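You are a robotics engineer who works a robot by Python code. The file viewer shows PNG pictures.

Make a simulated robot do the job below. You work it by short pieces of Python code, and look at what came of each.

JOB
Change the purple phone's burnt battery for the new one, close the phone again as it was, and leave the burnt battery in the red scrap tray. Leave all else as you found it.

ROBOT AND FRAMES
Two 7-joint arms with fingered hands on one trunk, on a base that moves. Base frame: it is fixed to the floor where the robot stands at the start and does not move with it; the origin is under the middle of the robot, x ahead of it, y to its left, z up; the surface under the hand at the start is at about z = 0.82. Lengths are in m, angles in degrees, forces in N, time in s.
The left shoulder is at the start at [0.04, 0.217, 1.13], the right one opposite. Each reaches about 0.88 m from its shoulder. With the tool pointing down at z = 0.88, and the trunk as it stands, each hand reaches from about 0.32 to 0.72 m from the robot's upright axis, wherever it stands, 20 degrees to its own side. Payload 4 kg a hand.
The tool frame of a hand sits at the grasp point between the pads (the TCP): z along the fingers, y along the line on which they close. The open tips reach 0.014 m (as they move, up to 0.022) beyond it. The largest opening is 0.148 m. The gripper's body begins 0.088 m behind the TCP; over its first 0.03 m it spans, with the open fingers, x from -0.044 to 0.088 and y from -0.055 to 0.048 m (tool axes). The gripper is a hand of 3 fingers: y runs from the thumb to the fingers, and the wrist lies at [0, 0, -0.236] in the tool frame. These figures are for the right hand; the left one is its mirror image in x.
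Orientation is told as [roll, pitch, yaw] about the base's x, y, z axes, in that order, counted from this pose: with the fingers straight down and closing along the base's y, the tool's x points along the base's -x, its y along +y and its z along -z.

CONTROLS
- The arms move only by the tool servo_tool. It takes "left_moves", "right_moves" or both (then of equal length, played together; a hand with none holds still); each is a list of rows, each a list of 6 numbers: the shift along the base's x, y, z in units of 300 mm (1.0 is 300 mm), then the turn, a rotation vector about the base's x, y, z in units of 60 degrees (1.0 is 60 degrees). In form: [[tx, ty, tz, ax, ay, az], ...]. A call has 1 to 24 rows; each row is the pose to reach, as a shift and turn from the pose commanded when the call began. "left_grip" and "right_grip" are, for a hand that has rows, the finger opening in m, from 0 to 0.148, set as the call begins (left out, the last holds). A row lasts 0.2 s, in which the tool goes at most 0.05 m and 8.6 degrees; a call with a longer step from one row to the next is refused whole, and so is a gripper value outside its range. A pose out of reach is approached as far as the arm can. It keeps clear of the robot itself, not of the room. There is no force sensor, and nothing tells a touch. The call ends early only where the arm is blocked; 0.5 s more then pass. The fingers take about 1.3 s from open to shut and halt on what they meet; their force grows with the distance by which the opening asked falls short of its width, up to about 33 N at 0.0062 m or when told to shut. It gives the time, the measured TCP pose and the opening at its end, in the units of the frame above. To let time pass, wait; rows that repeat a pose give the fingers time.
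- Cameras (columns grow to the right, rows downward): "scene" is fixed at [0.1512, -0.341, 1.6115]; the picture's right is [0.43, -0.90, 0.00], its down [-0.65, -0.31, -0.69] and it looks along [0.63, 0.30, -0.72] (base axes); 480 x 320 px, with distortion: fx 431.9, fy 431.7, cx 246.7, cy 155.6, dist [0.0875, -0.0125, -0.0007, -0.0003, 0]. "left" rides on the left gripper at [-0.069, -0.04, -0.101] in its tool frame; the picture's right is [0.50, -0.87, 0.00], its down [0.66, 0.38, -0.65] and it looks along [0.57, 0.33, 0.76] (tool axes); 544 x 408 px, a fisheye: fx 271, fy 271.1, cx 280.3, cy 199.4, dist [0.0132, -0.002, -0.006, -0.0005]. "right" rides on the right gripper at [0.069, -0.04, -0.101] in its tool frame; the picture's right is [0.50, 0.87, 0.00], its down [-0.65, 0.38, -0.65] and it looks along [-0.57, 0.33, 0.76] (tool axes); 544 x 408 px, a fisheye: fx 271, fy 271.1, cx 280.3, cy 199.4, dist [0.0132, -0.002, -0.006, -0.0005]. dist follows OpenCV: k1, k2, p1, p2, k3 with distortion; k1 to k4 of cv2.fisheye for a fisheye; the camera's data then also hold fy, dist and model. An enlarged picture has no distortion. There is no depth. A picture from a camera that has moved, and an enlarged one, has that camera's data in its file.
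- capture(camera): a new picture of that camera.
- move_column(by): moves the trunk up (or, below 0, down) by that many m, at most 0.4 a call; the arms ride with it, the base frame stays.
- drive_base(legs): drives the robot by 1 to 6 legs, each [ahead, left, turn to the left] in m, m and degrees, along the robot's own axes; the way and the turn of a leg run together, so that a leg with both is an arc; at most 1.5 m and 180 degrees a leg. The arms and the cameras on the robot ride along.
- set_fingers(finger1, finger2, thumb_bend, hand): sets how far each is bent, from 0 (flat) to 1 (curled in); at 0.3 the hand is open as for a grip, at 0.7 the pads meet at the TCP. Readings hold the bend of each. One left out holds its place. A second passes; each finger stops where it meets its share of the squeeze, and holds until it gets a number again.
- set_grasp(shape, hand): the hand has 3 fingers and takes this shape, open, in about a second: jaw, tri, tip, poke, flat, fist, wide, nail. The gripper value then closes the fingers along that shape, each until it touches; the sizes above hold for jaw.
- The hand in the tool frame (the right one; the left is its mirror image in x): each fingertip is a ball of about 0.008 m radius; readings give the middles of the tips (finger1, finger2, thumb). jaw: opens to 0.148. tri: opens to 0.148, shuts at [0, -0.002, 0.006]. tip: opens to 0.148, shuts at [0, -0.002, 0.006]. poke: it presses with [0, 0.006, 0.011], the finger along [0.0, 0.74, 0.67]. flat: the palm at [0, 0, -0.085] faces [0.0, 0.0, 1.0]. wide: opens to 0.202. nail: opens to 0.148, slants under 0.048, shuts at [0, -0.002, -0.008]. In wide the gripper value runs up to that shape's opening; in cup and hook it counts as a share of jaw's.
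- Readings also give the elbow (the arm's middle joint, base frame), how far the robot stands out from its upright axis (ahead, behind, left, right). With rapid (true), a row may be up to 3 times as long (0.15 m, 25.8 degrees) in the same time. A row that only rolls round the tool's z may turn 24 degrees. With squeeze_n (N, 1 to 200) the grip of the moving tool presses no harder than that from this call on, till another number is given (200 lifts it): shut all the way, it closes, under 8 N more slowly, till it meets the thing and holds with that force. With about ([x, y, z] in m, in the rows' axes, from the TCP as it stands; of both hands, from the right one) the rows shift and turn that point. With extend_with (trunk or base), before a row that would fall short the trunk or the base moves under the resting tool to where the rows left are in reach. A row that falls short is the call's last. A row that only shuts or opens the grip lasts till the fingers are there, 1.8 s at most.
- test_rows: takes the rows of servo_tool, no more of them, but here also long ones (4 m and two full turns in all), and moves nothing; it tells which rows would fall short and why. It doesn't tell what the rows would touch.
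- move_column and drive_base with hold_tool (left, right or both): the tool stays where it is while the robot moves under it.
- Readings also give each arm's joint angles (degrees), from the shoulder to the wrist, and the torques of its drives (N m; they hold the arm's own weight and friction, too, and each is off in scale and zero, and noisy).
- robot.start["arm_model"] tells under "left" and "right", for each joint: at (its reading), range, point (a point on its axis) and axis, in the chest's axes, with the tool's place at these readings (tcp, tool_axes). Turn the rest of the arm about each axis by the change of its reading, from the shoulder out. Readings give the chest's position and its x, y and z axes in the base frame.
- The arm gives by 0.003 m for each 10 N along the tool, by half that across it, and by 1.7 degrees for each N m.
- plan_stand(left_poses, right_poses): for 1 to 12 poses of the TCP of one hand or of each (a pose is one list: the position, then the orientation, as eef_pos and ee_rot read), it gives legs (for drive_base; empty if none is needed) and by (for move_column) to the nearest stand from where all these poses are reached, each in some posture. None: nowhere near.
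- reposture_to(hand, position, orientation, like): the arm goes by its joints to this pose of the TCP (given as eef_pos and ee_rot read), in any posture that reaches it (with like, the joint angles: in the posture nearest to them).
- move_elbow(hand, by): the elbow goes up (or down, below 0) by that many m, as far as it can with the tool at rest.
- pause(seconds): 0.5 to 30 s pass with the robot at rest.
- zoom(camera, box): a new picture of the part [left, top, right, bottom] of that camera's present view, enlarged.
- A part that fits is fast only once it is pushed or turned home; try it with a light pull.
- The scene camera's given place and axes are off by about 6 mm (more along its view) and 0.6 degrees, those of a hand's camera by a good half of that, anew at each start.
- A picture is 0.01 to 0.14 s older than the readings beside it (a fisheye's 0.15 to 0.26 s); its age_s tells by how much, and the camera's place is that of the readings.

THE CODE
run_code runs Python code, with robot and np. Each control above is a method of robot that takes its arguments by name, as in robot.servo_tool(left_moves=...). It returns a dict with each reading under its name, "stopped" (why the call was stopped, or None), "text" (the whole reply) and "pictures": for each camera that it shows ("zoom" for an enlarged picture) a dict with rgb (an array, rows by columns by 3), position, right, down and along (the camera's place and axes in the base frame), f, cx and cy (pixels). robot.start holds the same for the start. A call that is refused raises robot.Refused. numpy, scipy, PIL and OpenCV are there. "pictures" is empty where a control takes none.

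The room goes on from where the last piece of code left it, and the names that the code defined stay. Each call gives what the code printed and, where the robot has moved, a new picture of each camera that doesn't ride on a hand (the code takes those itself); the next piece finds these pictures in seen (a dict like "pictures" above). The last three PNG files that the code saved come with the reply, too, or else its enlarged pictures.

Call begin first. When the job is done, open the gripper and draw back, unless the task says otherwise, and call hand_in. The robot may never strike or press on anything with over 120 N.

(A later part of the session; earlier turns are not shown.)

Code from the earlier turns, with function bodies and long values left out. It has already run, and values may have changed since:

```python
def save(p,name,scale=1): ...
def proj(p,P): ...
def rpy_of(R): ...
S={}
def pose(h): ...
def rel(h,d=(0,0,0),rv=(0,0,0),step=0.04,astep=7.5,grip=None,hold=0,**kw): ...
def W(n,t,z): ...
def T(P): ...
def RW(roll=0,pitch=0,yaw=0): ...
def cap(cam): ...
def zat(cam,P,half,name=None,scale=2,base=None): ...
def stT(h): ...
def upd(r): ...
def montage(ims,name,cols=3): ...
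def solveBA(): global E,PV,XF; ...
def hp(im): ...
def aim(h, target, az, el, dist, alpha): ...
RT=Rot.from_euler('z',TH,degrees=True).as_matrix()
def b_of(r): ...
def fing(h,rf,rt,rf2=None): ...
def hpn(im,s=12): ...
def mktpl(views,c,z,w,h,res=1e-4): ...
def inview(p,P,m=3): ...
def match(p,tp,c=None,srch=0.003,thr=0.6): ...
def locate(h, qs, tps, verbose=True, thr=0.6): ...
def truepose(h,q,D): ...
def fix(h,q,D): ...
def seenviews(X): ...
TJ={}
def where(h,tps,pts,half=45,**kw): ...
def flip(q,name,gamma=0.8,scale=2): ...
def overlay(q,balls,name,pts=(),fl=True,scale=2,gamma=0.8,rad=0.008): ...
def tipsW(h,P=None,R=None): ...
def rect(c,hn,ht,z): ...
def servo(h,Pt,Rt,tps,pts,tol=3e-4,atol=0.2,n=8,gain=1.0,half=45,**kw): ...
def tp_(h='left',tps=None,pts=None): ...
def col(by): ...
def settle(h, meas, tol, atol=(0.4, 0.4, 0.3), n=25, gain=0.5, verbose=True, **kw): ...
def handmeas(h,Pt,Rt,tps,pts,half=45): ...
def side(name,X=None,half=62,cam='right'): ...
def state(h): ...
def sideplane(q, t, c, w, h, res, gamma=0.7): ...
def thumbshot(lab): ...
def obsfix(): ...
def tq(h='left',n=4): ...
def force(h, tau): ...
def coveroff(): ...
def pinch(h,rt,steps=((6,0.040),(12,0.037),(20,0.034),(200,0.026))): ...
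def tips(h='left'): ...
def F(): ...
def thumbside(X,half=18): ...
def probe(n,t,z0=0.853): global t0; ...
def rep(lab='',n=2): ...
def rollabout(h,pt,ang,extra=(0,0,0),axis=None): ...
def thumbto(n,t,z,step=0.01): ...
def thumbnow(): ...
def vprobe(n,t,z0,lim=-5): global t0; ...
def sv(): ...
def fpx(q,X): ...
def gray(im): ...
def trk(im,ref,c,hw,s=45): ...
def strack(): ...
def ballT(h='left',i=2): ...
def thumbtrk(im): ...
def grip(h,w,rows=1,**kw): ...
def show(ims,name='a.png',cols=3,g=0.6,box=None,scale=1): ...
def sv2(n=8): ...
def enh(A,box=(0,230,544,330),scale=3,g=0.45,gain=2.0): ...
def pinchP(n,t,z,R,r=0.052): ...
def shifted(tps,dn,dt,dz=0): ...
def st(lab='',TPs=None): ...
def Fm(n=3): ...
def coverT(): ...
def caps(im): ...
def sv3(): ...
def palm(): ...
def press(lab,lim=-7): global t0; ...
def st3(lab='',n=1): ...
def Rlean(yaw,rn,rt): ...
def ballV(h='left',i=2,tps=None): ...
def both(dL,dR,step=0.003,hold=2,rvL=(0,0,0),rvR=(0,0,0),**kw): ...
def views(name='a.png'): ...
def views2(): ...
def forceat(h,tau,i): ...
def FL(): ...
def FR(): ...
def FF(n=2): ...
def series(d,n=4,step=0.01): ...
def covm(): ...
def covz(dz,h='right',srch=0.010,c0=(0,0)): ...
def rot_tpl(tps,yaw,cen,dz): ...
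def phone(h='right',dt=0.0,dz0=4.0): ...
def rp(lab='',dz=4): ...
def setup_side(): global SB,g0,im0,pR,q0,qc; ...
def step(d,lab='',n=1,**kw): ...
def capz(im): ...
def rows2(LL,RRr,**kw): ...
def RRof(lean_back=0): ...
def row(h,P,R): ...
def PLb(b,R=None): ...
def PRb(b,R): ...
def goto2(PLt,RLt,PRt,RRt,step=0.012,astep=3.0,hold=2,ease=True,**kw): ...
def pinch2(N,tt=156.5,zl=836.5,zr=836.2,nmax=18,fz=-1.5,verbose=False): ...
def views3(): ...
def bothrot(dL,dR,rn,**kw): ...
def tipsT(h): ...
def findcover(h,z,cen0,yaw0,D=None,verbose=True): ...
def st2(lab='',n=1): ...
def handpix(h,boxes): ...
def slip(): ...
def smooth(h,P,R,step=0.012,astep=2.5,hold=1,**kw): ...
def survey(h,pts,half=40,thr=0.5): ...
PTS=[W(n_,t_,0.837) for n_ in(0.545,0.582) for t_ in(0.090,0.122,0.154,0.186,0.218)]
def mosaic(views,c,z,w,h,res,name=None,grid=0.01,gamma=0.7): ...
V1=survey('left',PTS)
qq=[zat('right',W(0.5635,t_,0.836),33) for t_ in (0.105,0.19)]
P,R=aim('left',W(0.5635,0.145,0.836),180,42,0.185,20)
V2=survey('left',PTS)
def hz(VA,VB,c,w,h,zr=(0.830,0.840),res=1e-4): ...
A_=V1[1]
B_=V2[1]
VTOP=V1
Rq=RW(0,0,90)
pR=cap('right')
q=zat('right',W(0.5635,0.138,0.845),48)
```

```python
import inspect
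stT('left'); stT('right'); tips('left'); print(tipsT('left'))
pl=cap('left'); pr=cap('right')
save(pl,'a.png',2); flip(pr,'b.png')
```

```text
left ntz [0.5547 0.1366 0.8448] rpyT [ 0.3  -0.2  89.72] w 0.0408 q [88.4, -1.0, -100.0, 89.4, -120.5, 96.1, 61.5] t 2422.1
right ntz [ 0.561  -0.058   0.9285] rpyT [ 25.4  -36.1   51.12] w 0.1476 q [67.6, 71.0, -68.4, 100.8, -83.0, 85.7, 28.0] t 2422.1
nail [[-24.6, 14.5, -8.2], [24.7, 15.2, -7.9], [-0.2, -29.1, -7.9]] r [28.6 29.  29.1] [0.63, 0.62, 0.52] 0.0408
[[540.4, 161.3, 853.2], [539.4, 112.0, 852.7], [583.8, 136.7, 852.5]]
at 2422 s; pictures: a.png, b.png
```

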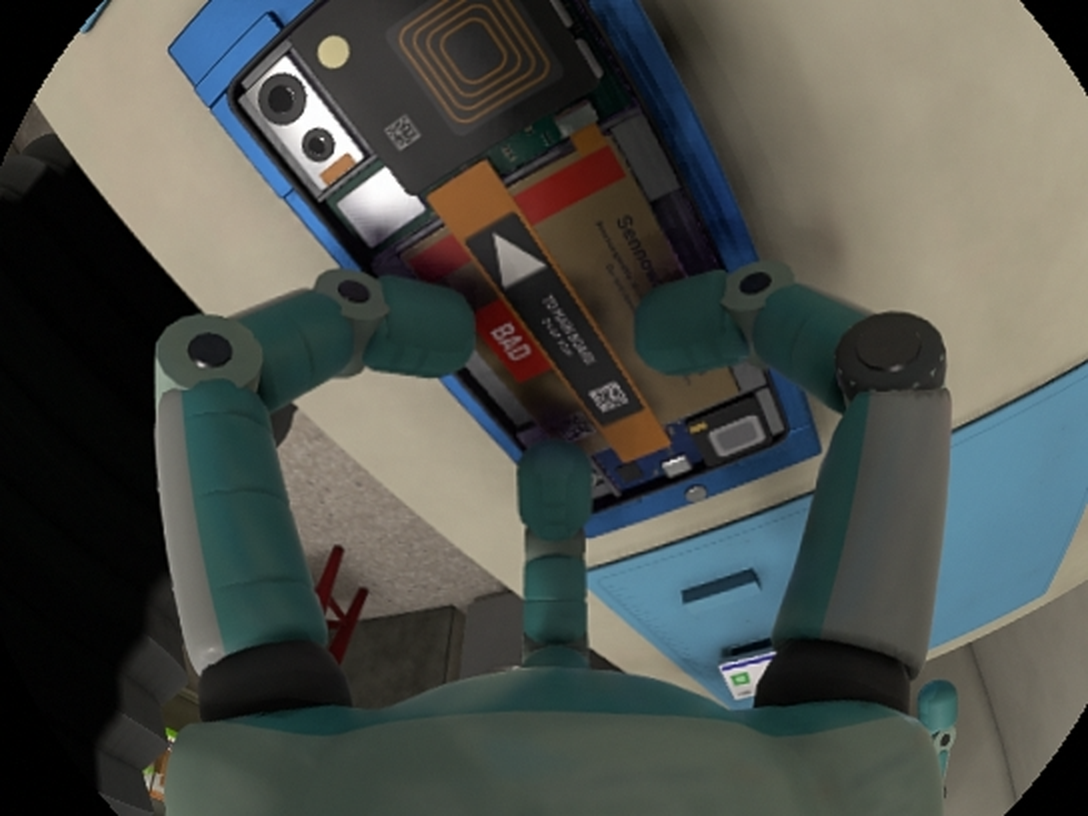

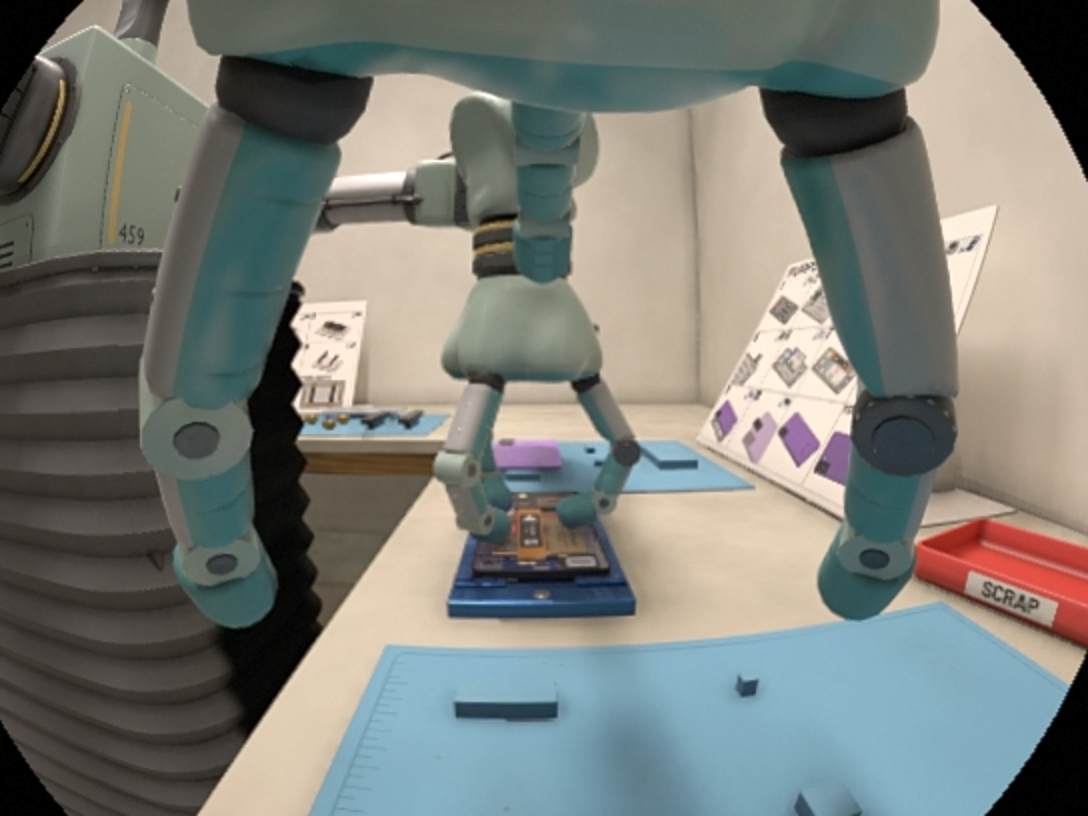

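```python
Pl,Rl,Dl,p,qs=where('left',TJ,[XF[1],XF[2]],thr=0.5)
print([(T(x)*1000).round(1).tolist() for x in tipsW('left',Pl,Rl)])
t0=tq('left',3).mean(0); print(Fm(2))
pr=cap('right'); q=zat('right',W(0.560,0.125,0.845),40,base=pr); flip(q,'b.png')
uR=proj(pr,W(0.560,0.125,0.845)); print(uR)
BOXR=[float(uR[0]-40),float(uR[1]-30),float(uR[0]+40),float(uR[1]+30)]
def side(box=None):
    q=robot.zoom(camera='right',box=box or BOXR)['pictures']['zoom']; return np.asarray(q['rgb'])[::-1,::-1].copy()
a=side(); print(a.shape); show([a],'a.png',1,0.7,scale=2)
```

```text
locate left [('SR', 0.81)] rms mm 0.006
true [553.76 137.08 844.68] [ 0.34 -0.23 89.65] read [554.7 136.6 844.8]
[[539.5, 161.7, 853.1], [538.5, 112.4, 852.6], [582.9, 137.1, 852.4]]
[-0.3308 -0.189   0.238 ]
[282.31   140.9911]
(544, 544, 3)
at 2425 s; pictures: scene, b.png, a.png
```

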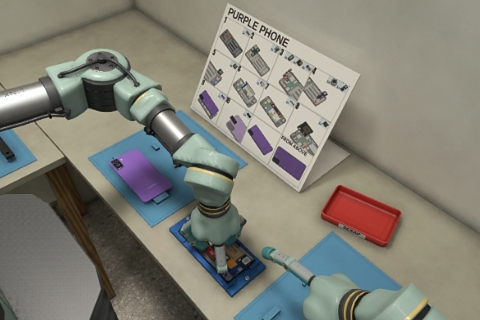

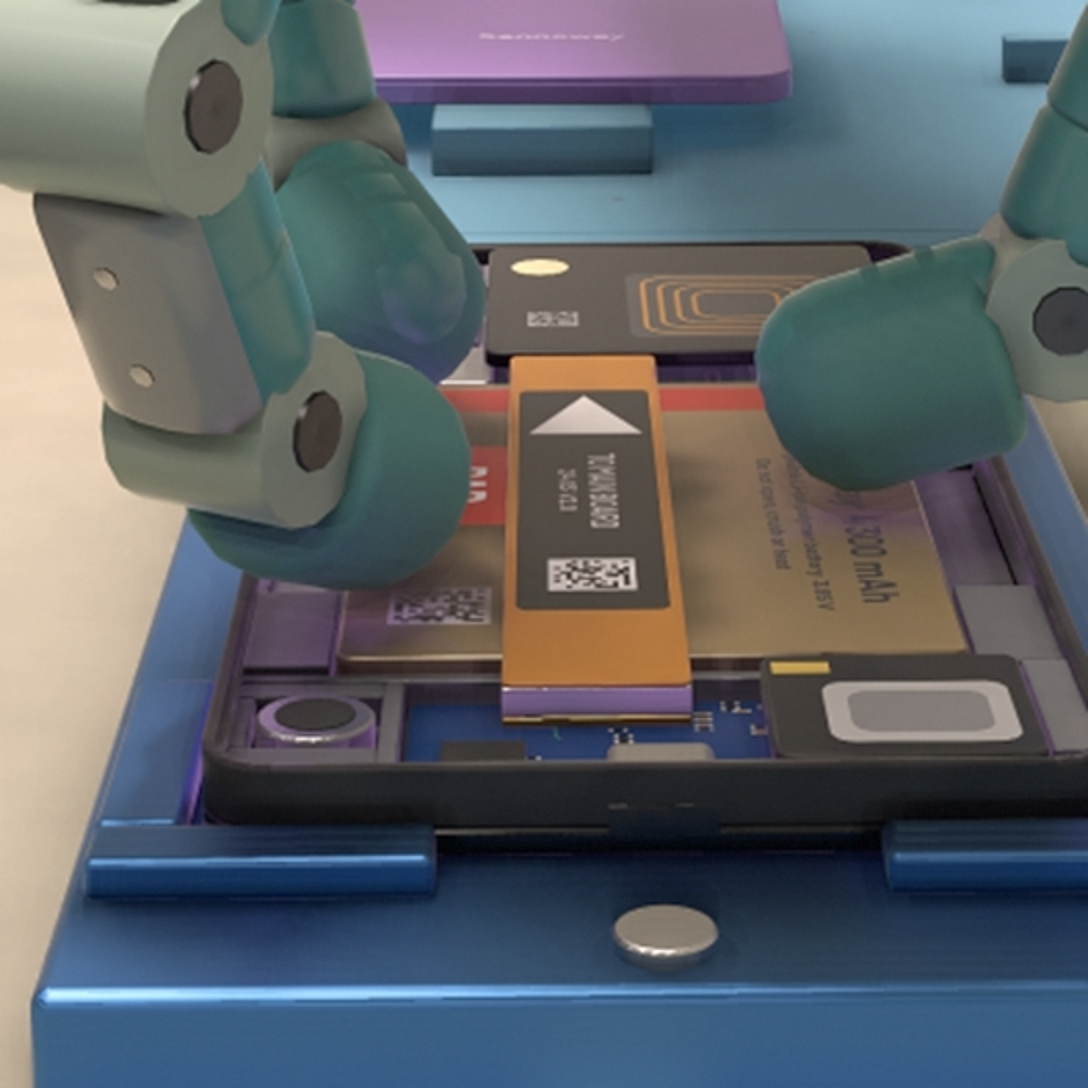

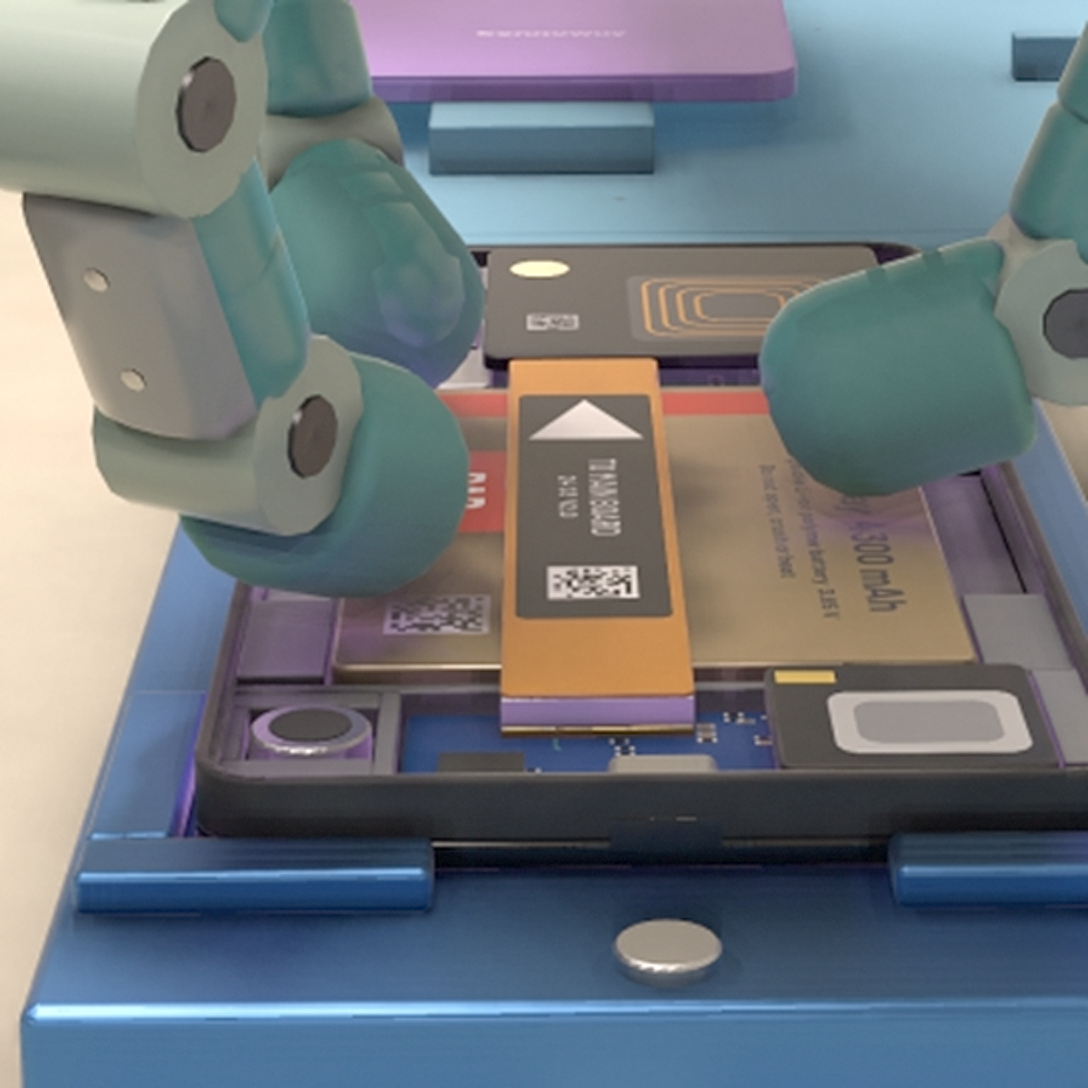

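```python
Rf=RW(0,0,90)
ok,ex=settle('left',handmeas('left',W(0.5515,0.138,0.8415),Rf,TJ,[XF[1],XF[2]]),np.array([0.0006,0.001,0.001]),n=8)
Pl,Rl=ex[0],ex[1]; offL=T(Pl)-T(pose('left')[0]); print('true',T(Pl)*1000,'off',offL*1000)
t0=tq('left',3).mean(0)
ims=[side()]
for i in range(9):
    rel('left',W(0,0,-0.001),hold=2); f=Fm(2)
    print(((T(pose('left')[0])+offL)*1000).round(2),f.round(1))
    if abs(f[2])>3: break
ims.append(side()); show(ims,'a.png',2,0.7)
tips('left')
```

```text
0 err [-2.3   0.89 -3.2 ] [-0.23 -0.45  0.15] 
2 err [0.44 0.97 0.36] [-0.36 -0.09 -0.14] OK
true [551.0649 137.0285 841.1395] off [ 0.1999 -0.3502  0.3395]
[550.9  137.18 840.24] [-0.1  0.1  0.1]
[552.05 136.99 838.84] [-0.1  0.1  1.3]
[551.19 136.43 838.14] [-0.2 -0.1  0.8]
[551.16 136.53 837.54] [-0.1 -0.3  0.1]
[551.66 137.16 836.34] [-0.1  0.4 -0.1]
[551.98 137.18 836.04] [ 0.4 -1.  -2.7]
[551.16 138.14 837.04] [ 0.9 -1.3 -5. ]
nail [[-25.3, 13.6, -8.8], [24.5, 14.0, -9.0], [-0.2, -29.1, -7.9]] r [28.7 28.2 29.1] [0.63, 0.63, 0.52] 0.0417
at 2441 s; pictures: scene, a.png
```

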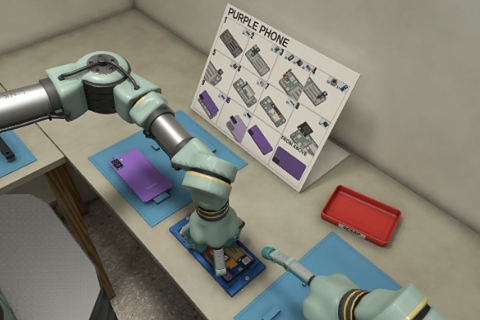

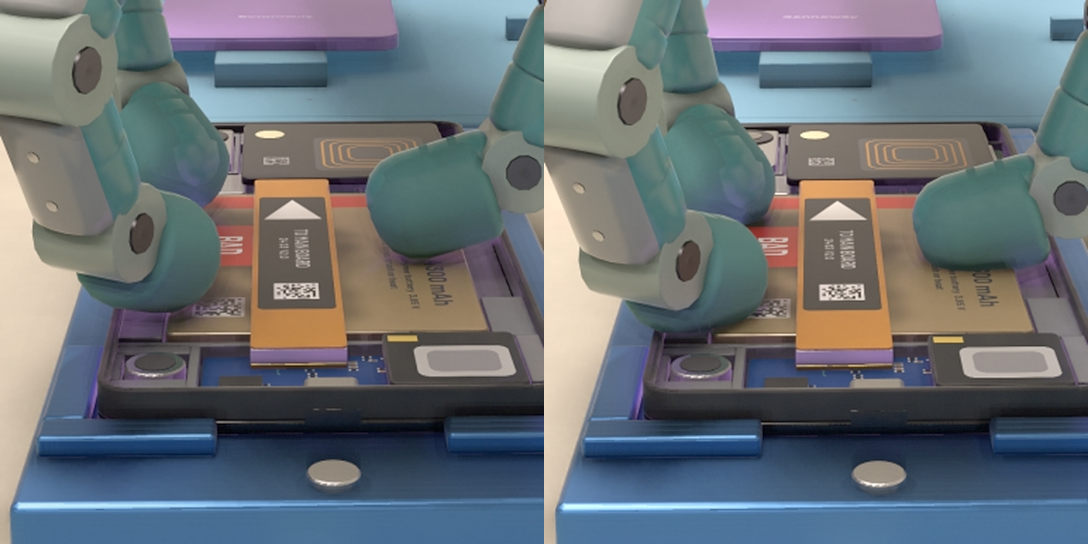

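```python
ims=[side()]
for w in (0.034,0.028,0.022):
    grip('left',w,rows=3,squeeze_n=5); f=Fm(2); tips('left'); print(((T(pose('left')[0])+offL)*1000).round(2),f.round(1)); ims.append(side())
show(ims,'a.png',2,0.7)
```

```text
nail [[-19.9, 11.0, -8.7], [19.5, 11.2, -10.0], [0.4, -22.7, -9.2]] r [22.7 22.5 22.7] [0.68, 0.68, 0.54] 0.0323
[552.08 135.82 835.54] [ 0.1 -0.  -3.3]
nail [[-19.7, 11.0, -8.2], [19.8, 10.7, -7.9], [0.2, -22.7, -7.1]] r [22.6 22.5 22.7] [0.68, 0.67, 0.56] 0.0282
[550.73 136.79 835.54] [ 0.4 -0.  -5.3]
nail [[-15.0, 8.0, -8.8], [14.9, 8.7, -9.7], [0.5, -18.7, -9.6]] r [17.  17.3 18.7] [0.71, 0.71, 0.57] 0.0218
[552.14 136.49 836.84] [-2.1  0.2 -3.8]
at 2448 s; pictures: scene, a.png
```

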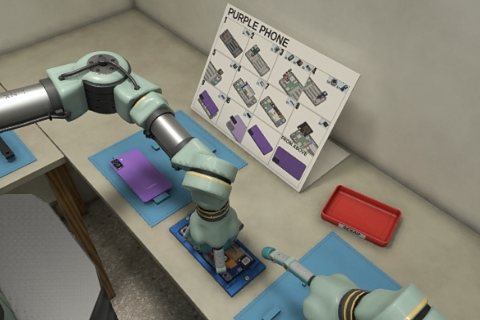

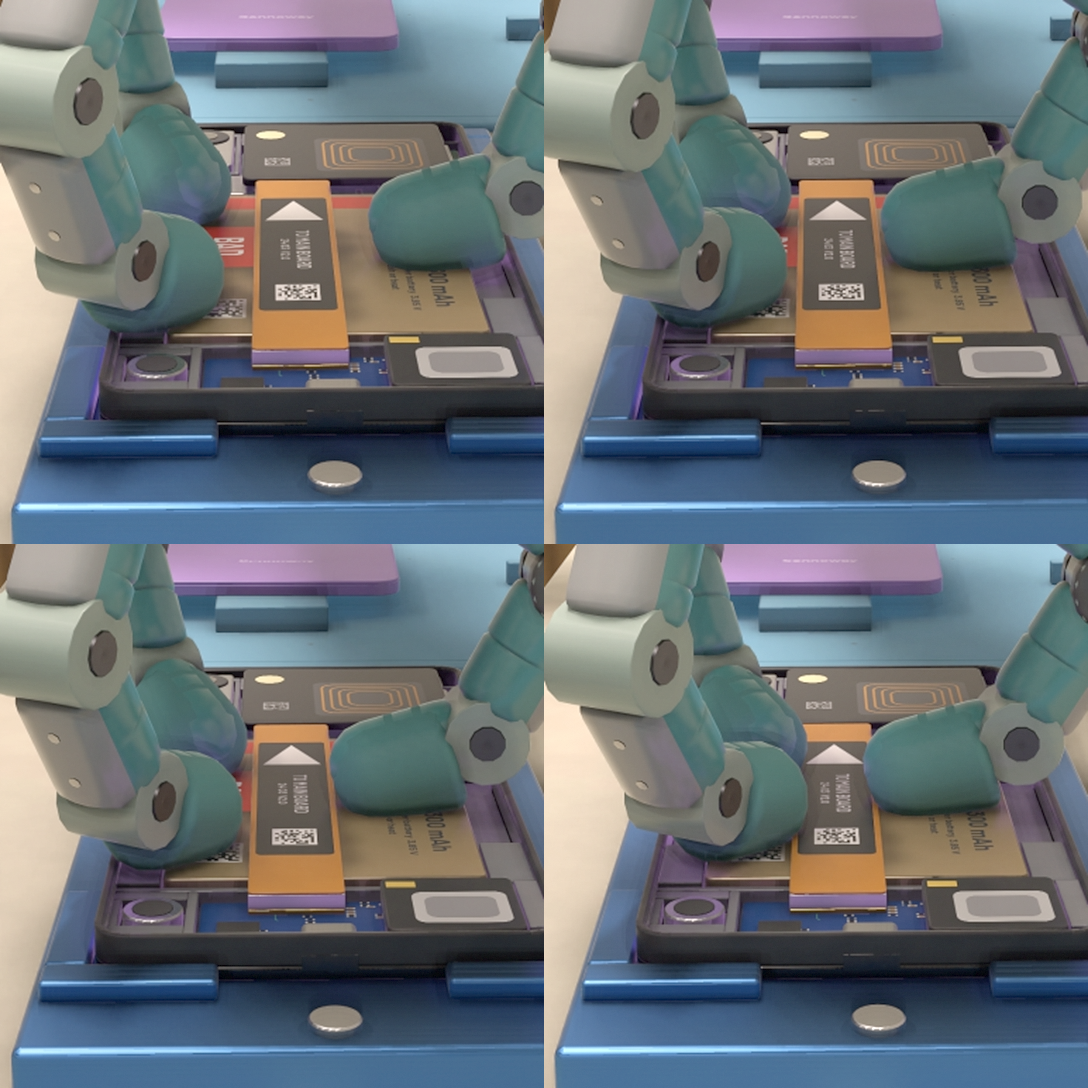

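```python
q=zat('right',W(0.557,0.115,0.840),20); flip(q,'a.png',0.7)
q=zat('left',W(0.557,0.138,0.838),60); save(q,'b.png',2)
print(tipsT('left'))
```

```text
[[543.9, 151.8, 845.4], [543.2, 121.9, 846.1], [570.6, 136.3, 846.2]]
at 2448 s; pictures: a.png, b.png
```

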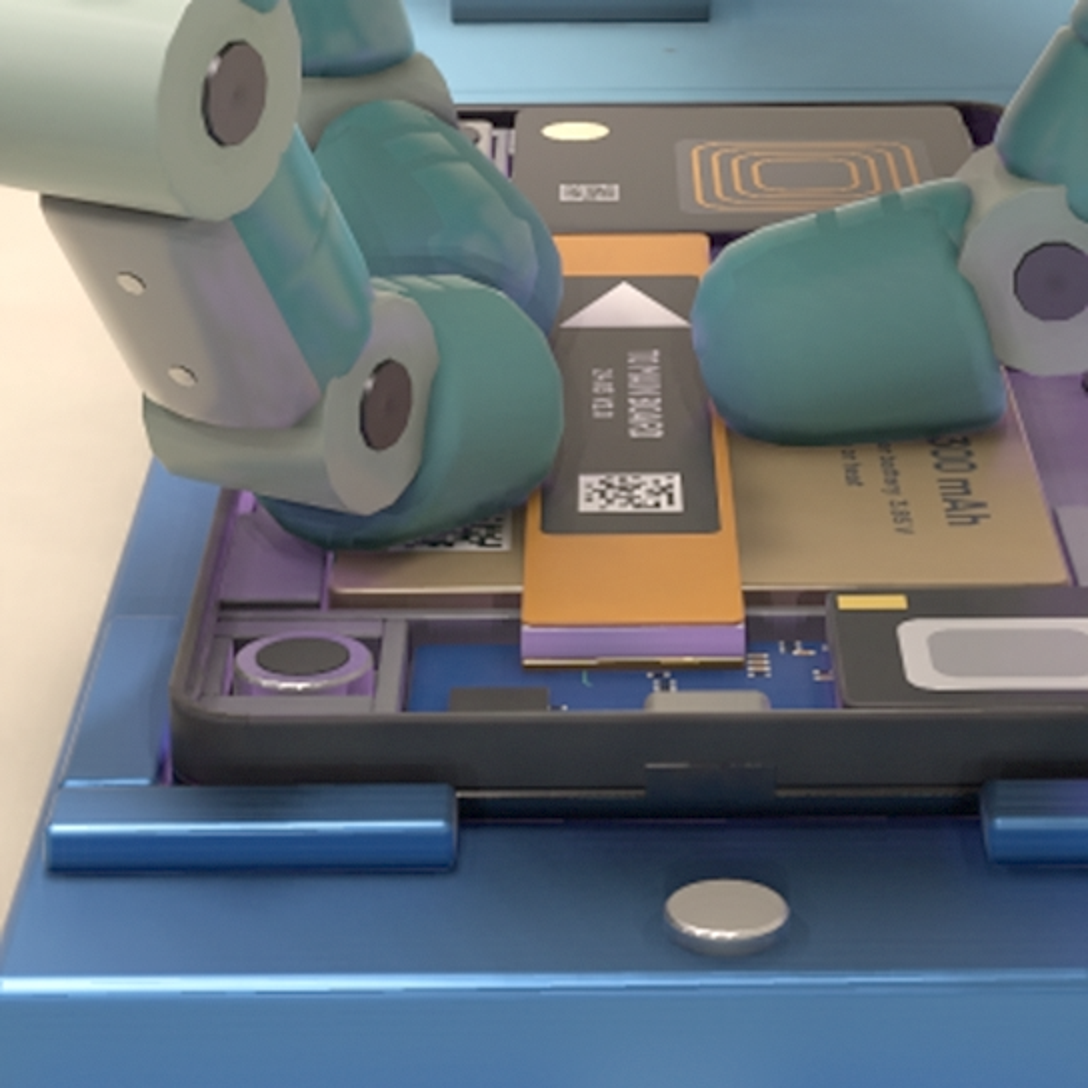

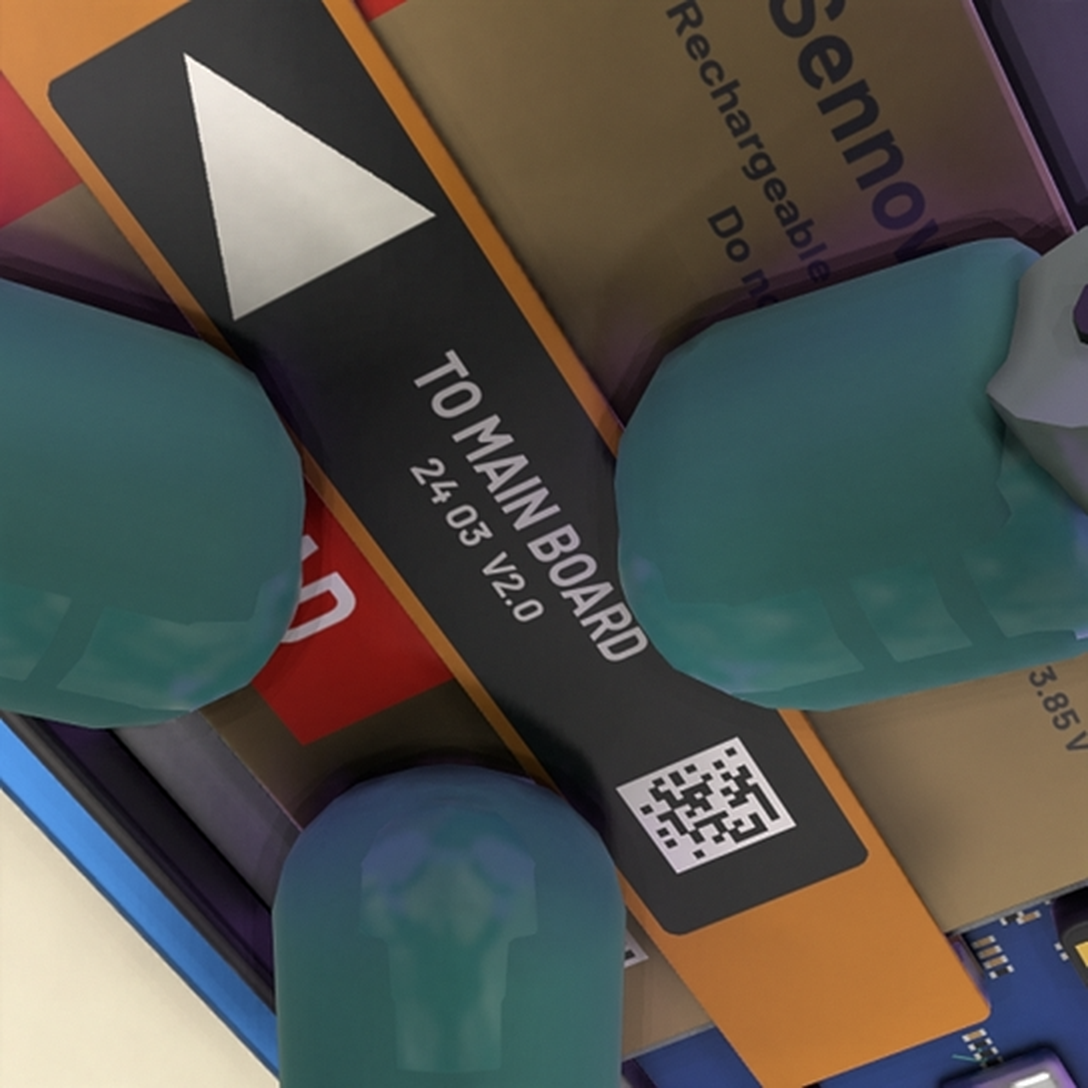

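```python
uR=proj(cap('right'),W(0.557,0.112,0.840)); BOX2=[float(uR[0]-22),float(uR[1]-22),float(uR[0]+22),float(uR[1]+22)]
def tipm(h='left',n=4):
    o=[];f=[];p=[];w=[]
    for i in range(n):
        upd(robot.pause(seconds=0.5)); o.append(S[h+'_fingertips']); f.append(F()); p.append(T(pose(h)[0])); w.append(S[h+'_grip_width'])
    t=np.mean(o,0)*1000
    print('r',np.hypot(t[:,0],t[:,1]).round(1),'zt',t[:,2].round(1),'w %.1f'%(np.mean(w)*1000),'P',((np.mean(p,0)+offL)*1000).round(1),'F',np.mean(f,0).round(1))
tipm(); ims=[side(BOX2)]
for w in (0.017,0.012,0.0):
    grip('left',w,rows=3,squeeze_n=5); tipm(); ims.append(side(BOX2))
show(ims,'a.png',2,0.7)
```

```text
r [17.  17.3 18.7] zt [-8.8 -9.7 -9.6] w 21.8 P [552.2 136.5 836.8] F [-1.8 -0.1 -4.5]
r [15.8 13.7 17.8] zt [ -9.1 -10.3  -8.2] w 19.4 P [552.9 136.3 836.2] F [-2.8  0.  -4.8]
r [15.8 13.7 17.5] zt [ -9.1 -10.3  -8. ] w 19.2 P [552.8 136.3 836.2] F [-2.6 -0.  -5. ]
r [15.8 13.7 17.5] zt [ -9.1 -10.3  -8. ] w 19.2 P [552.8 136.3 836.2] F [-2.6  0.1 -4.6]
at 2459 s; pictures: scene, a.png
```

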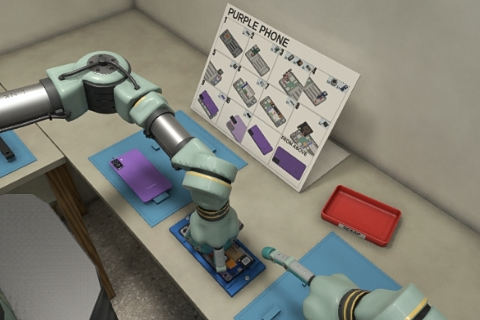

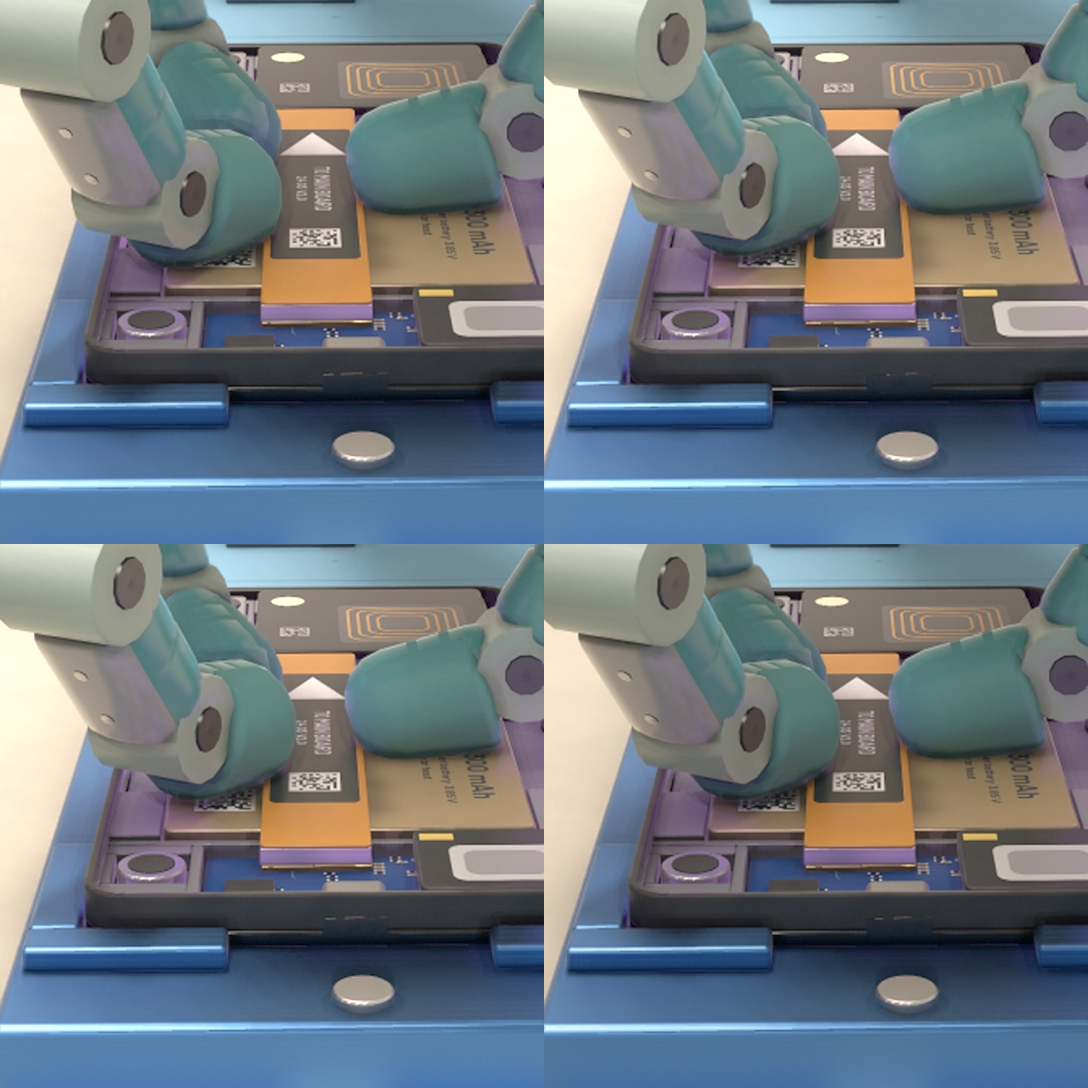

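```python
ims=[side(BOX2)]
for i in range(5):
    rel('left',W(0,0,0.001),hold=2); tipm(n=2); ims.append(side(BOX2))
show(ims,'a.png',3,0.7)
```

```text
r [15.8 13.7 19. ] zt [ -9.1 -10.3  -7.9] w 19.1 P [552.6 136.4 836.4] F [-3.7  0.8 -3.5]
r [15.8 13.7 19. ] zt [ -9.1 -10.3  -7.9] w 18.9 P [552.6 137.1 836.4] F [-2.9  2.4 -1. ]
r [7.7 7.1 6.6] zt [-7.4 -8.3 -7.2] w 0.0 P [551.2 137.4 837.2] F [ 0.1 -0.2 -1.1]
r [7.5 6.9 6.9] zt [-8.1 -8.3 -7.7] w 0.0 P [551.5 137.  837.7] F [0.1 0.3 0.3]
r [7.5 6.9 6.9] zt [-8.1 -8.3 -7.7] w 0.0 P [551.  137.7 838.8] F [-0.2 -0.2  0.5]
at 2468 s; pictures: scene, a.png
```

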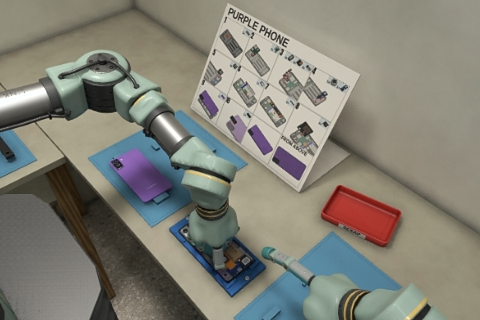

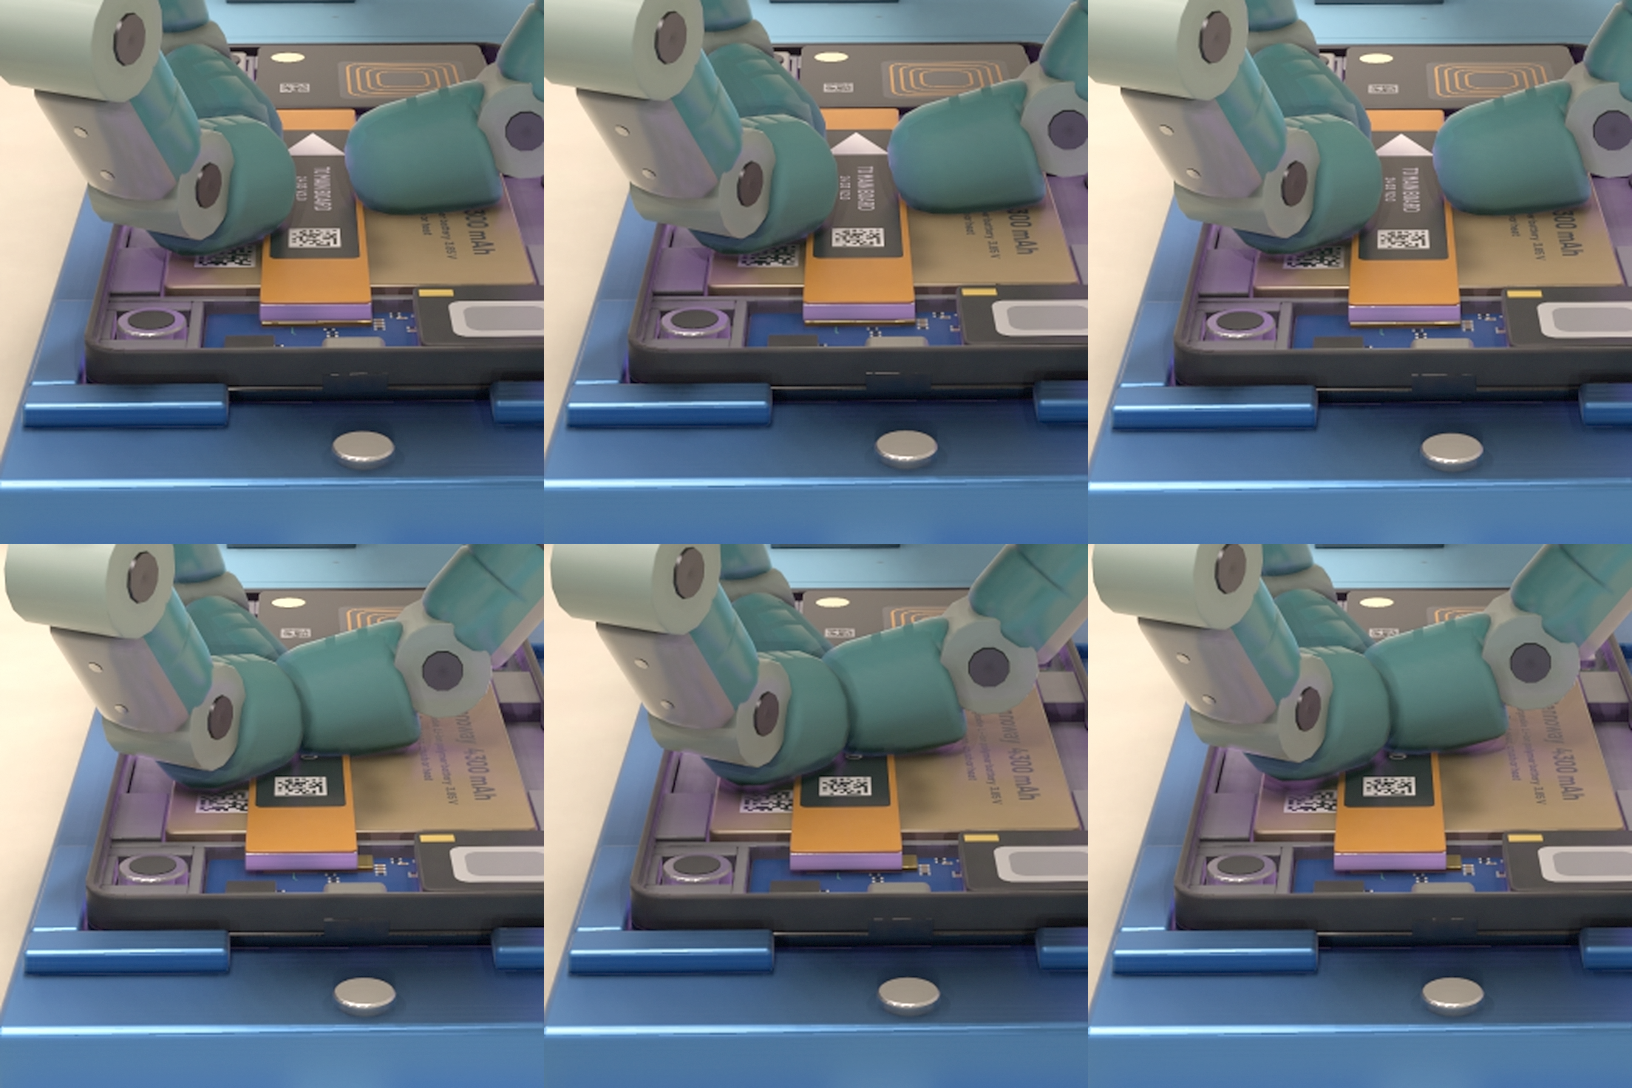

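```python
rel('left',W(0,0,0.006),step=0.003,hold=2); grip('left',0.042,rows=3,squeeze_n=200); upd(robot.pause(seconds=0.5))
PT=[W(0.558,0.100,0.838),W(0.558,0.125,0.838),W(0.558,0.150,0.838),W(0.558,0.178,0.838)]
V=survey('left',PT)
a=mosaic([V[0]]+V[1],(0.563,0.138),0.8378,0.13,0.085,1.25e-4)
b=mosaic([VTOP[0]]+VTOP[1],(0.563,0.138),0.8378,0.13,0.085,1.25e-4)
montage([a,b],'a.png',1)
show([side(BOX2)],'b.png',1,0.7,scale=2)
```

```text
locate left [('SR', 0.82)] rms mm 0.003
at 2471 s; pictures: scene, a.png, b.png
```

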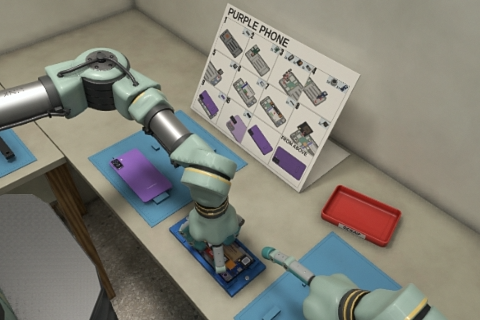

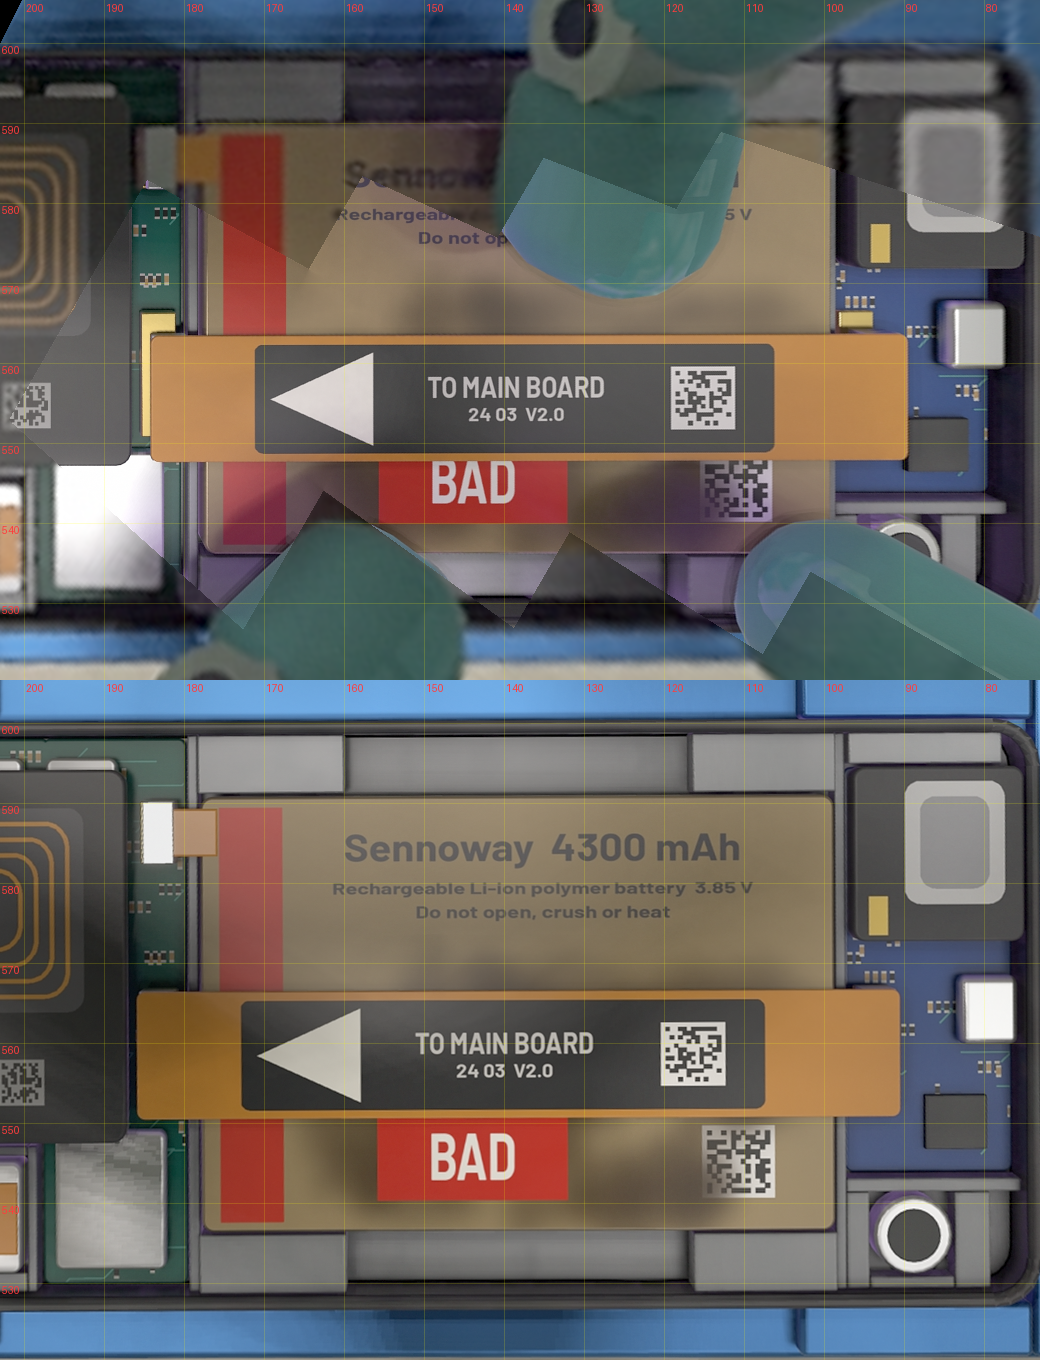

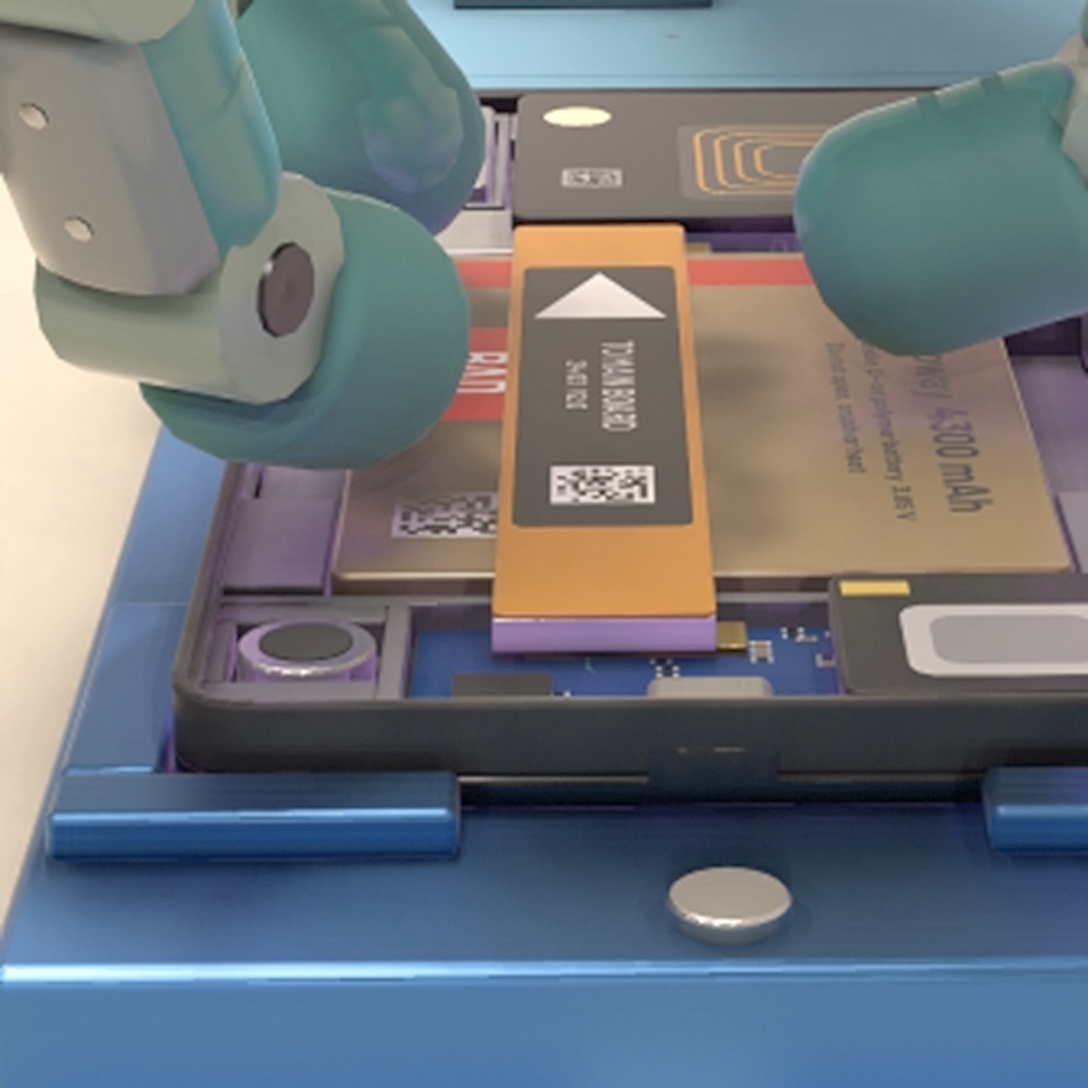

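```python
uR=proj(cap('right'),W(0.558,0.122,0.840)); BOX3=[float(uR[0]-19),float(uR[1]-15),float(uR[0]+19),float(uR[1]+23)]
grip('left',0.036,rows=3)
ok,ex=settle('left',handmeas('left',W(0.5503,0.137,0.8405),Rf,TJ,[XF[1],XF[2]]),np.array([0.0006,0.001,0.001]),n=8)
Pl,Rl=ex[0],ex[1]; offL=T(Pl)-T(pose('left')[0]); print('true',T(Pl)*1000,'off',offL*1000)
t0=tq('left',3).mean(0)
ims=[side(BOX3)]
for i in range(8):
    rel('left',W(0,0,-0.001),hold=2); tipm(n=2); ims.append(side(BOX3))
    if Fm(1)[2]<-3: break
show(ims,'a.png',3,0.7)
```

```text
0 err [ 0.66 -1.07 -3.61] [-0.3  -0.02  0.01] 
7 err [-0.16  2.05 -0.52] [ 0.08 -0.19 -0.05] 
true [550.4636 134.9481 841.0231] off [ 0.3253 -0.7417  0.7231]
r [25.5 25.6 26.6] zt [-7.6 -8.5 -7.1] w 34.9 P [549.8 135.3 839.7] F [-0.1 -0.2  0.6]
r [25.5 25.6 26.6] zt [-7.6 -8.5 -7.1] w 34.9 P [550.1 134.9 839.3] F [ 0.1 -0.1  0.3]
r [25.5 25.6 26.6] zt [-7.6 -8.5 -7.1] w 34.9 P [550.2 134.9 838.7] F [-0.1 -0.1  0.3]
r [25.5 25.6 26.6] zt [-7.6 -8.5 -7.1] w 34.9 P [550.2 135.8 837.3] F [-0.  -0.2 -0.9]
r [25.3 25.6 26.6] zt [-7.3 -8.5 -7.1] w 36.0 P [550.5 135.6 837.3] F [ 0.4 -0.9 -4.3]
at 2494 s; pictures: scene, a.png
```

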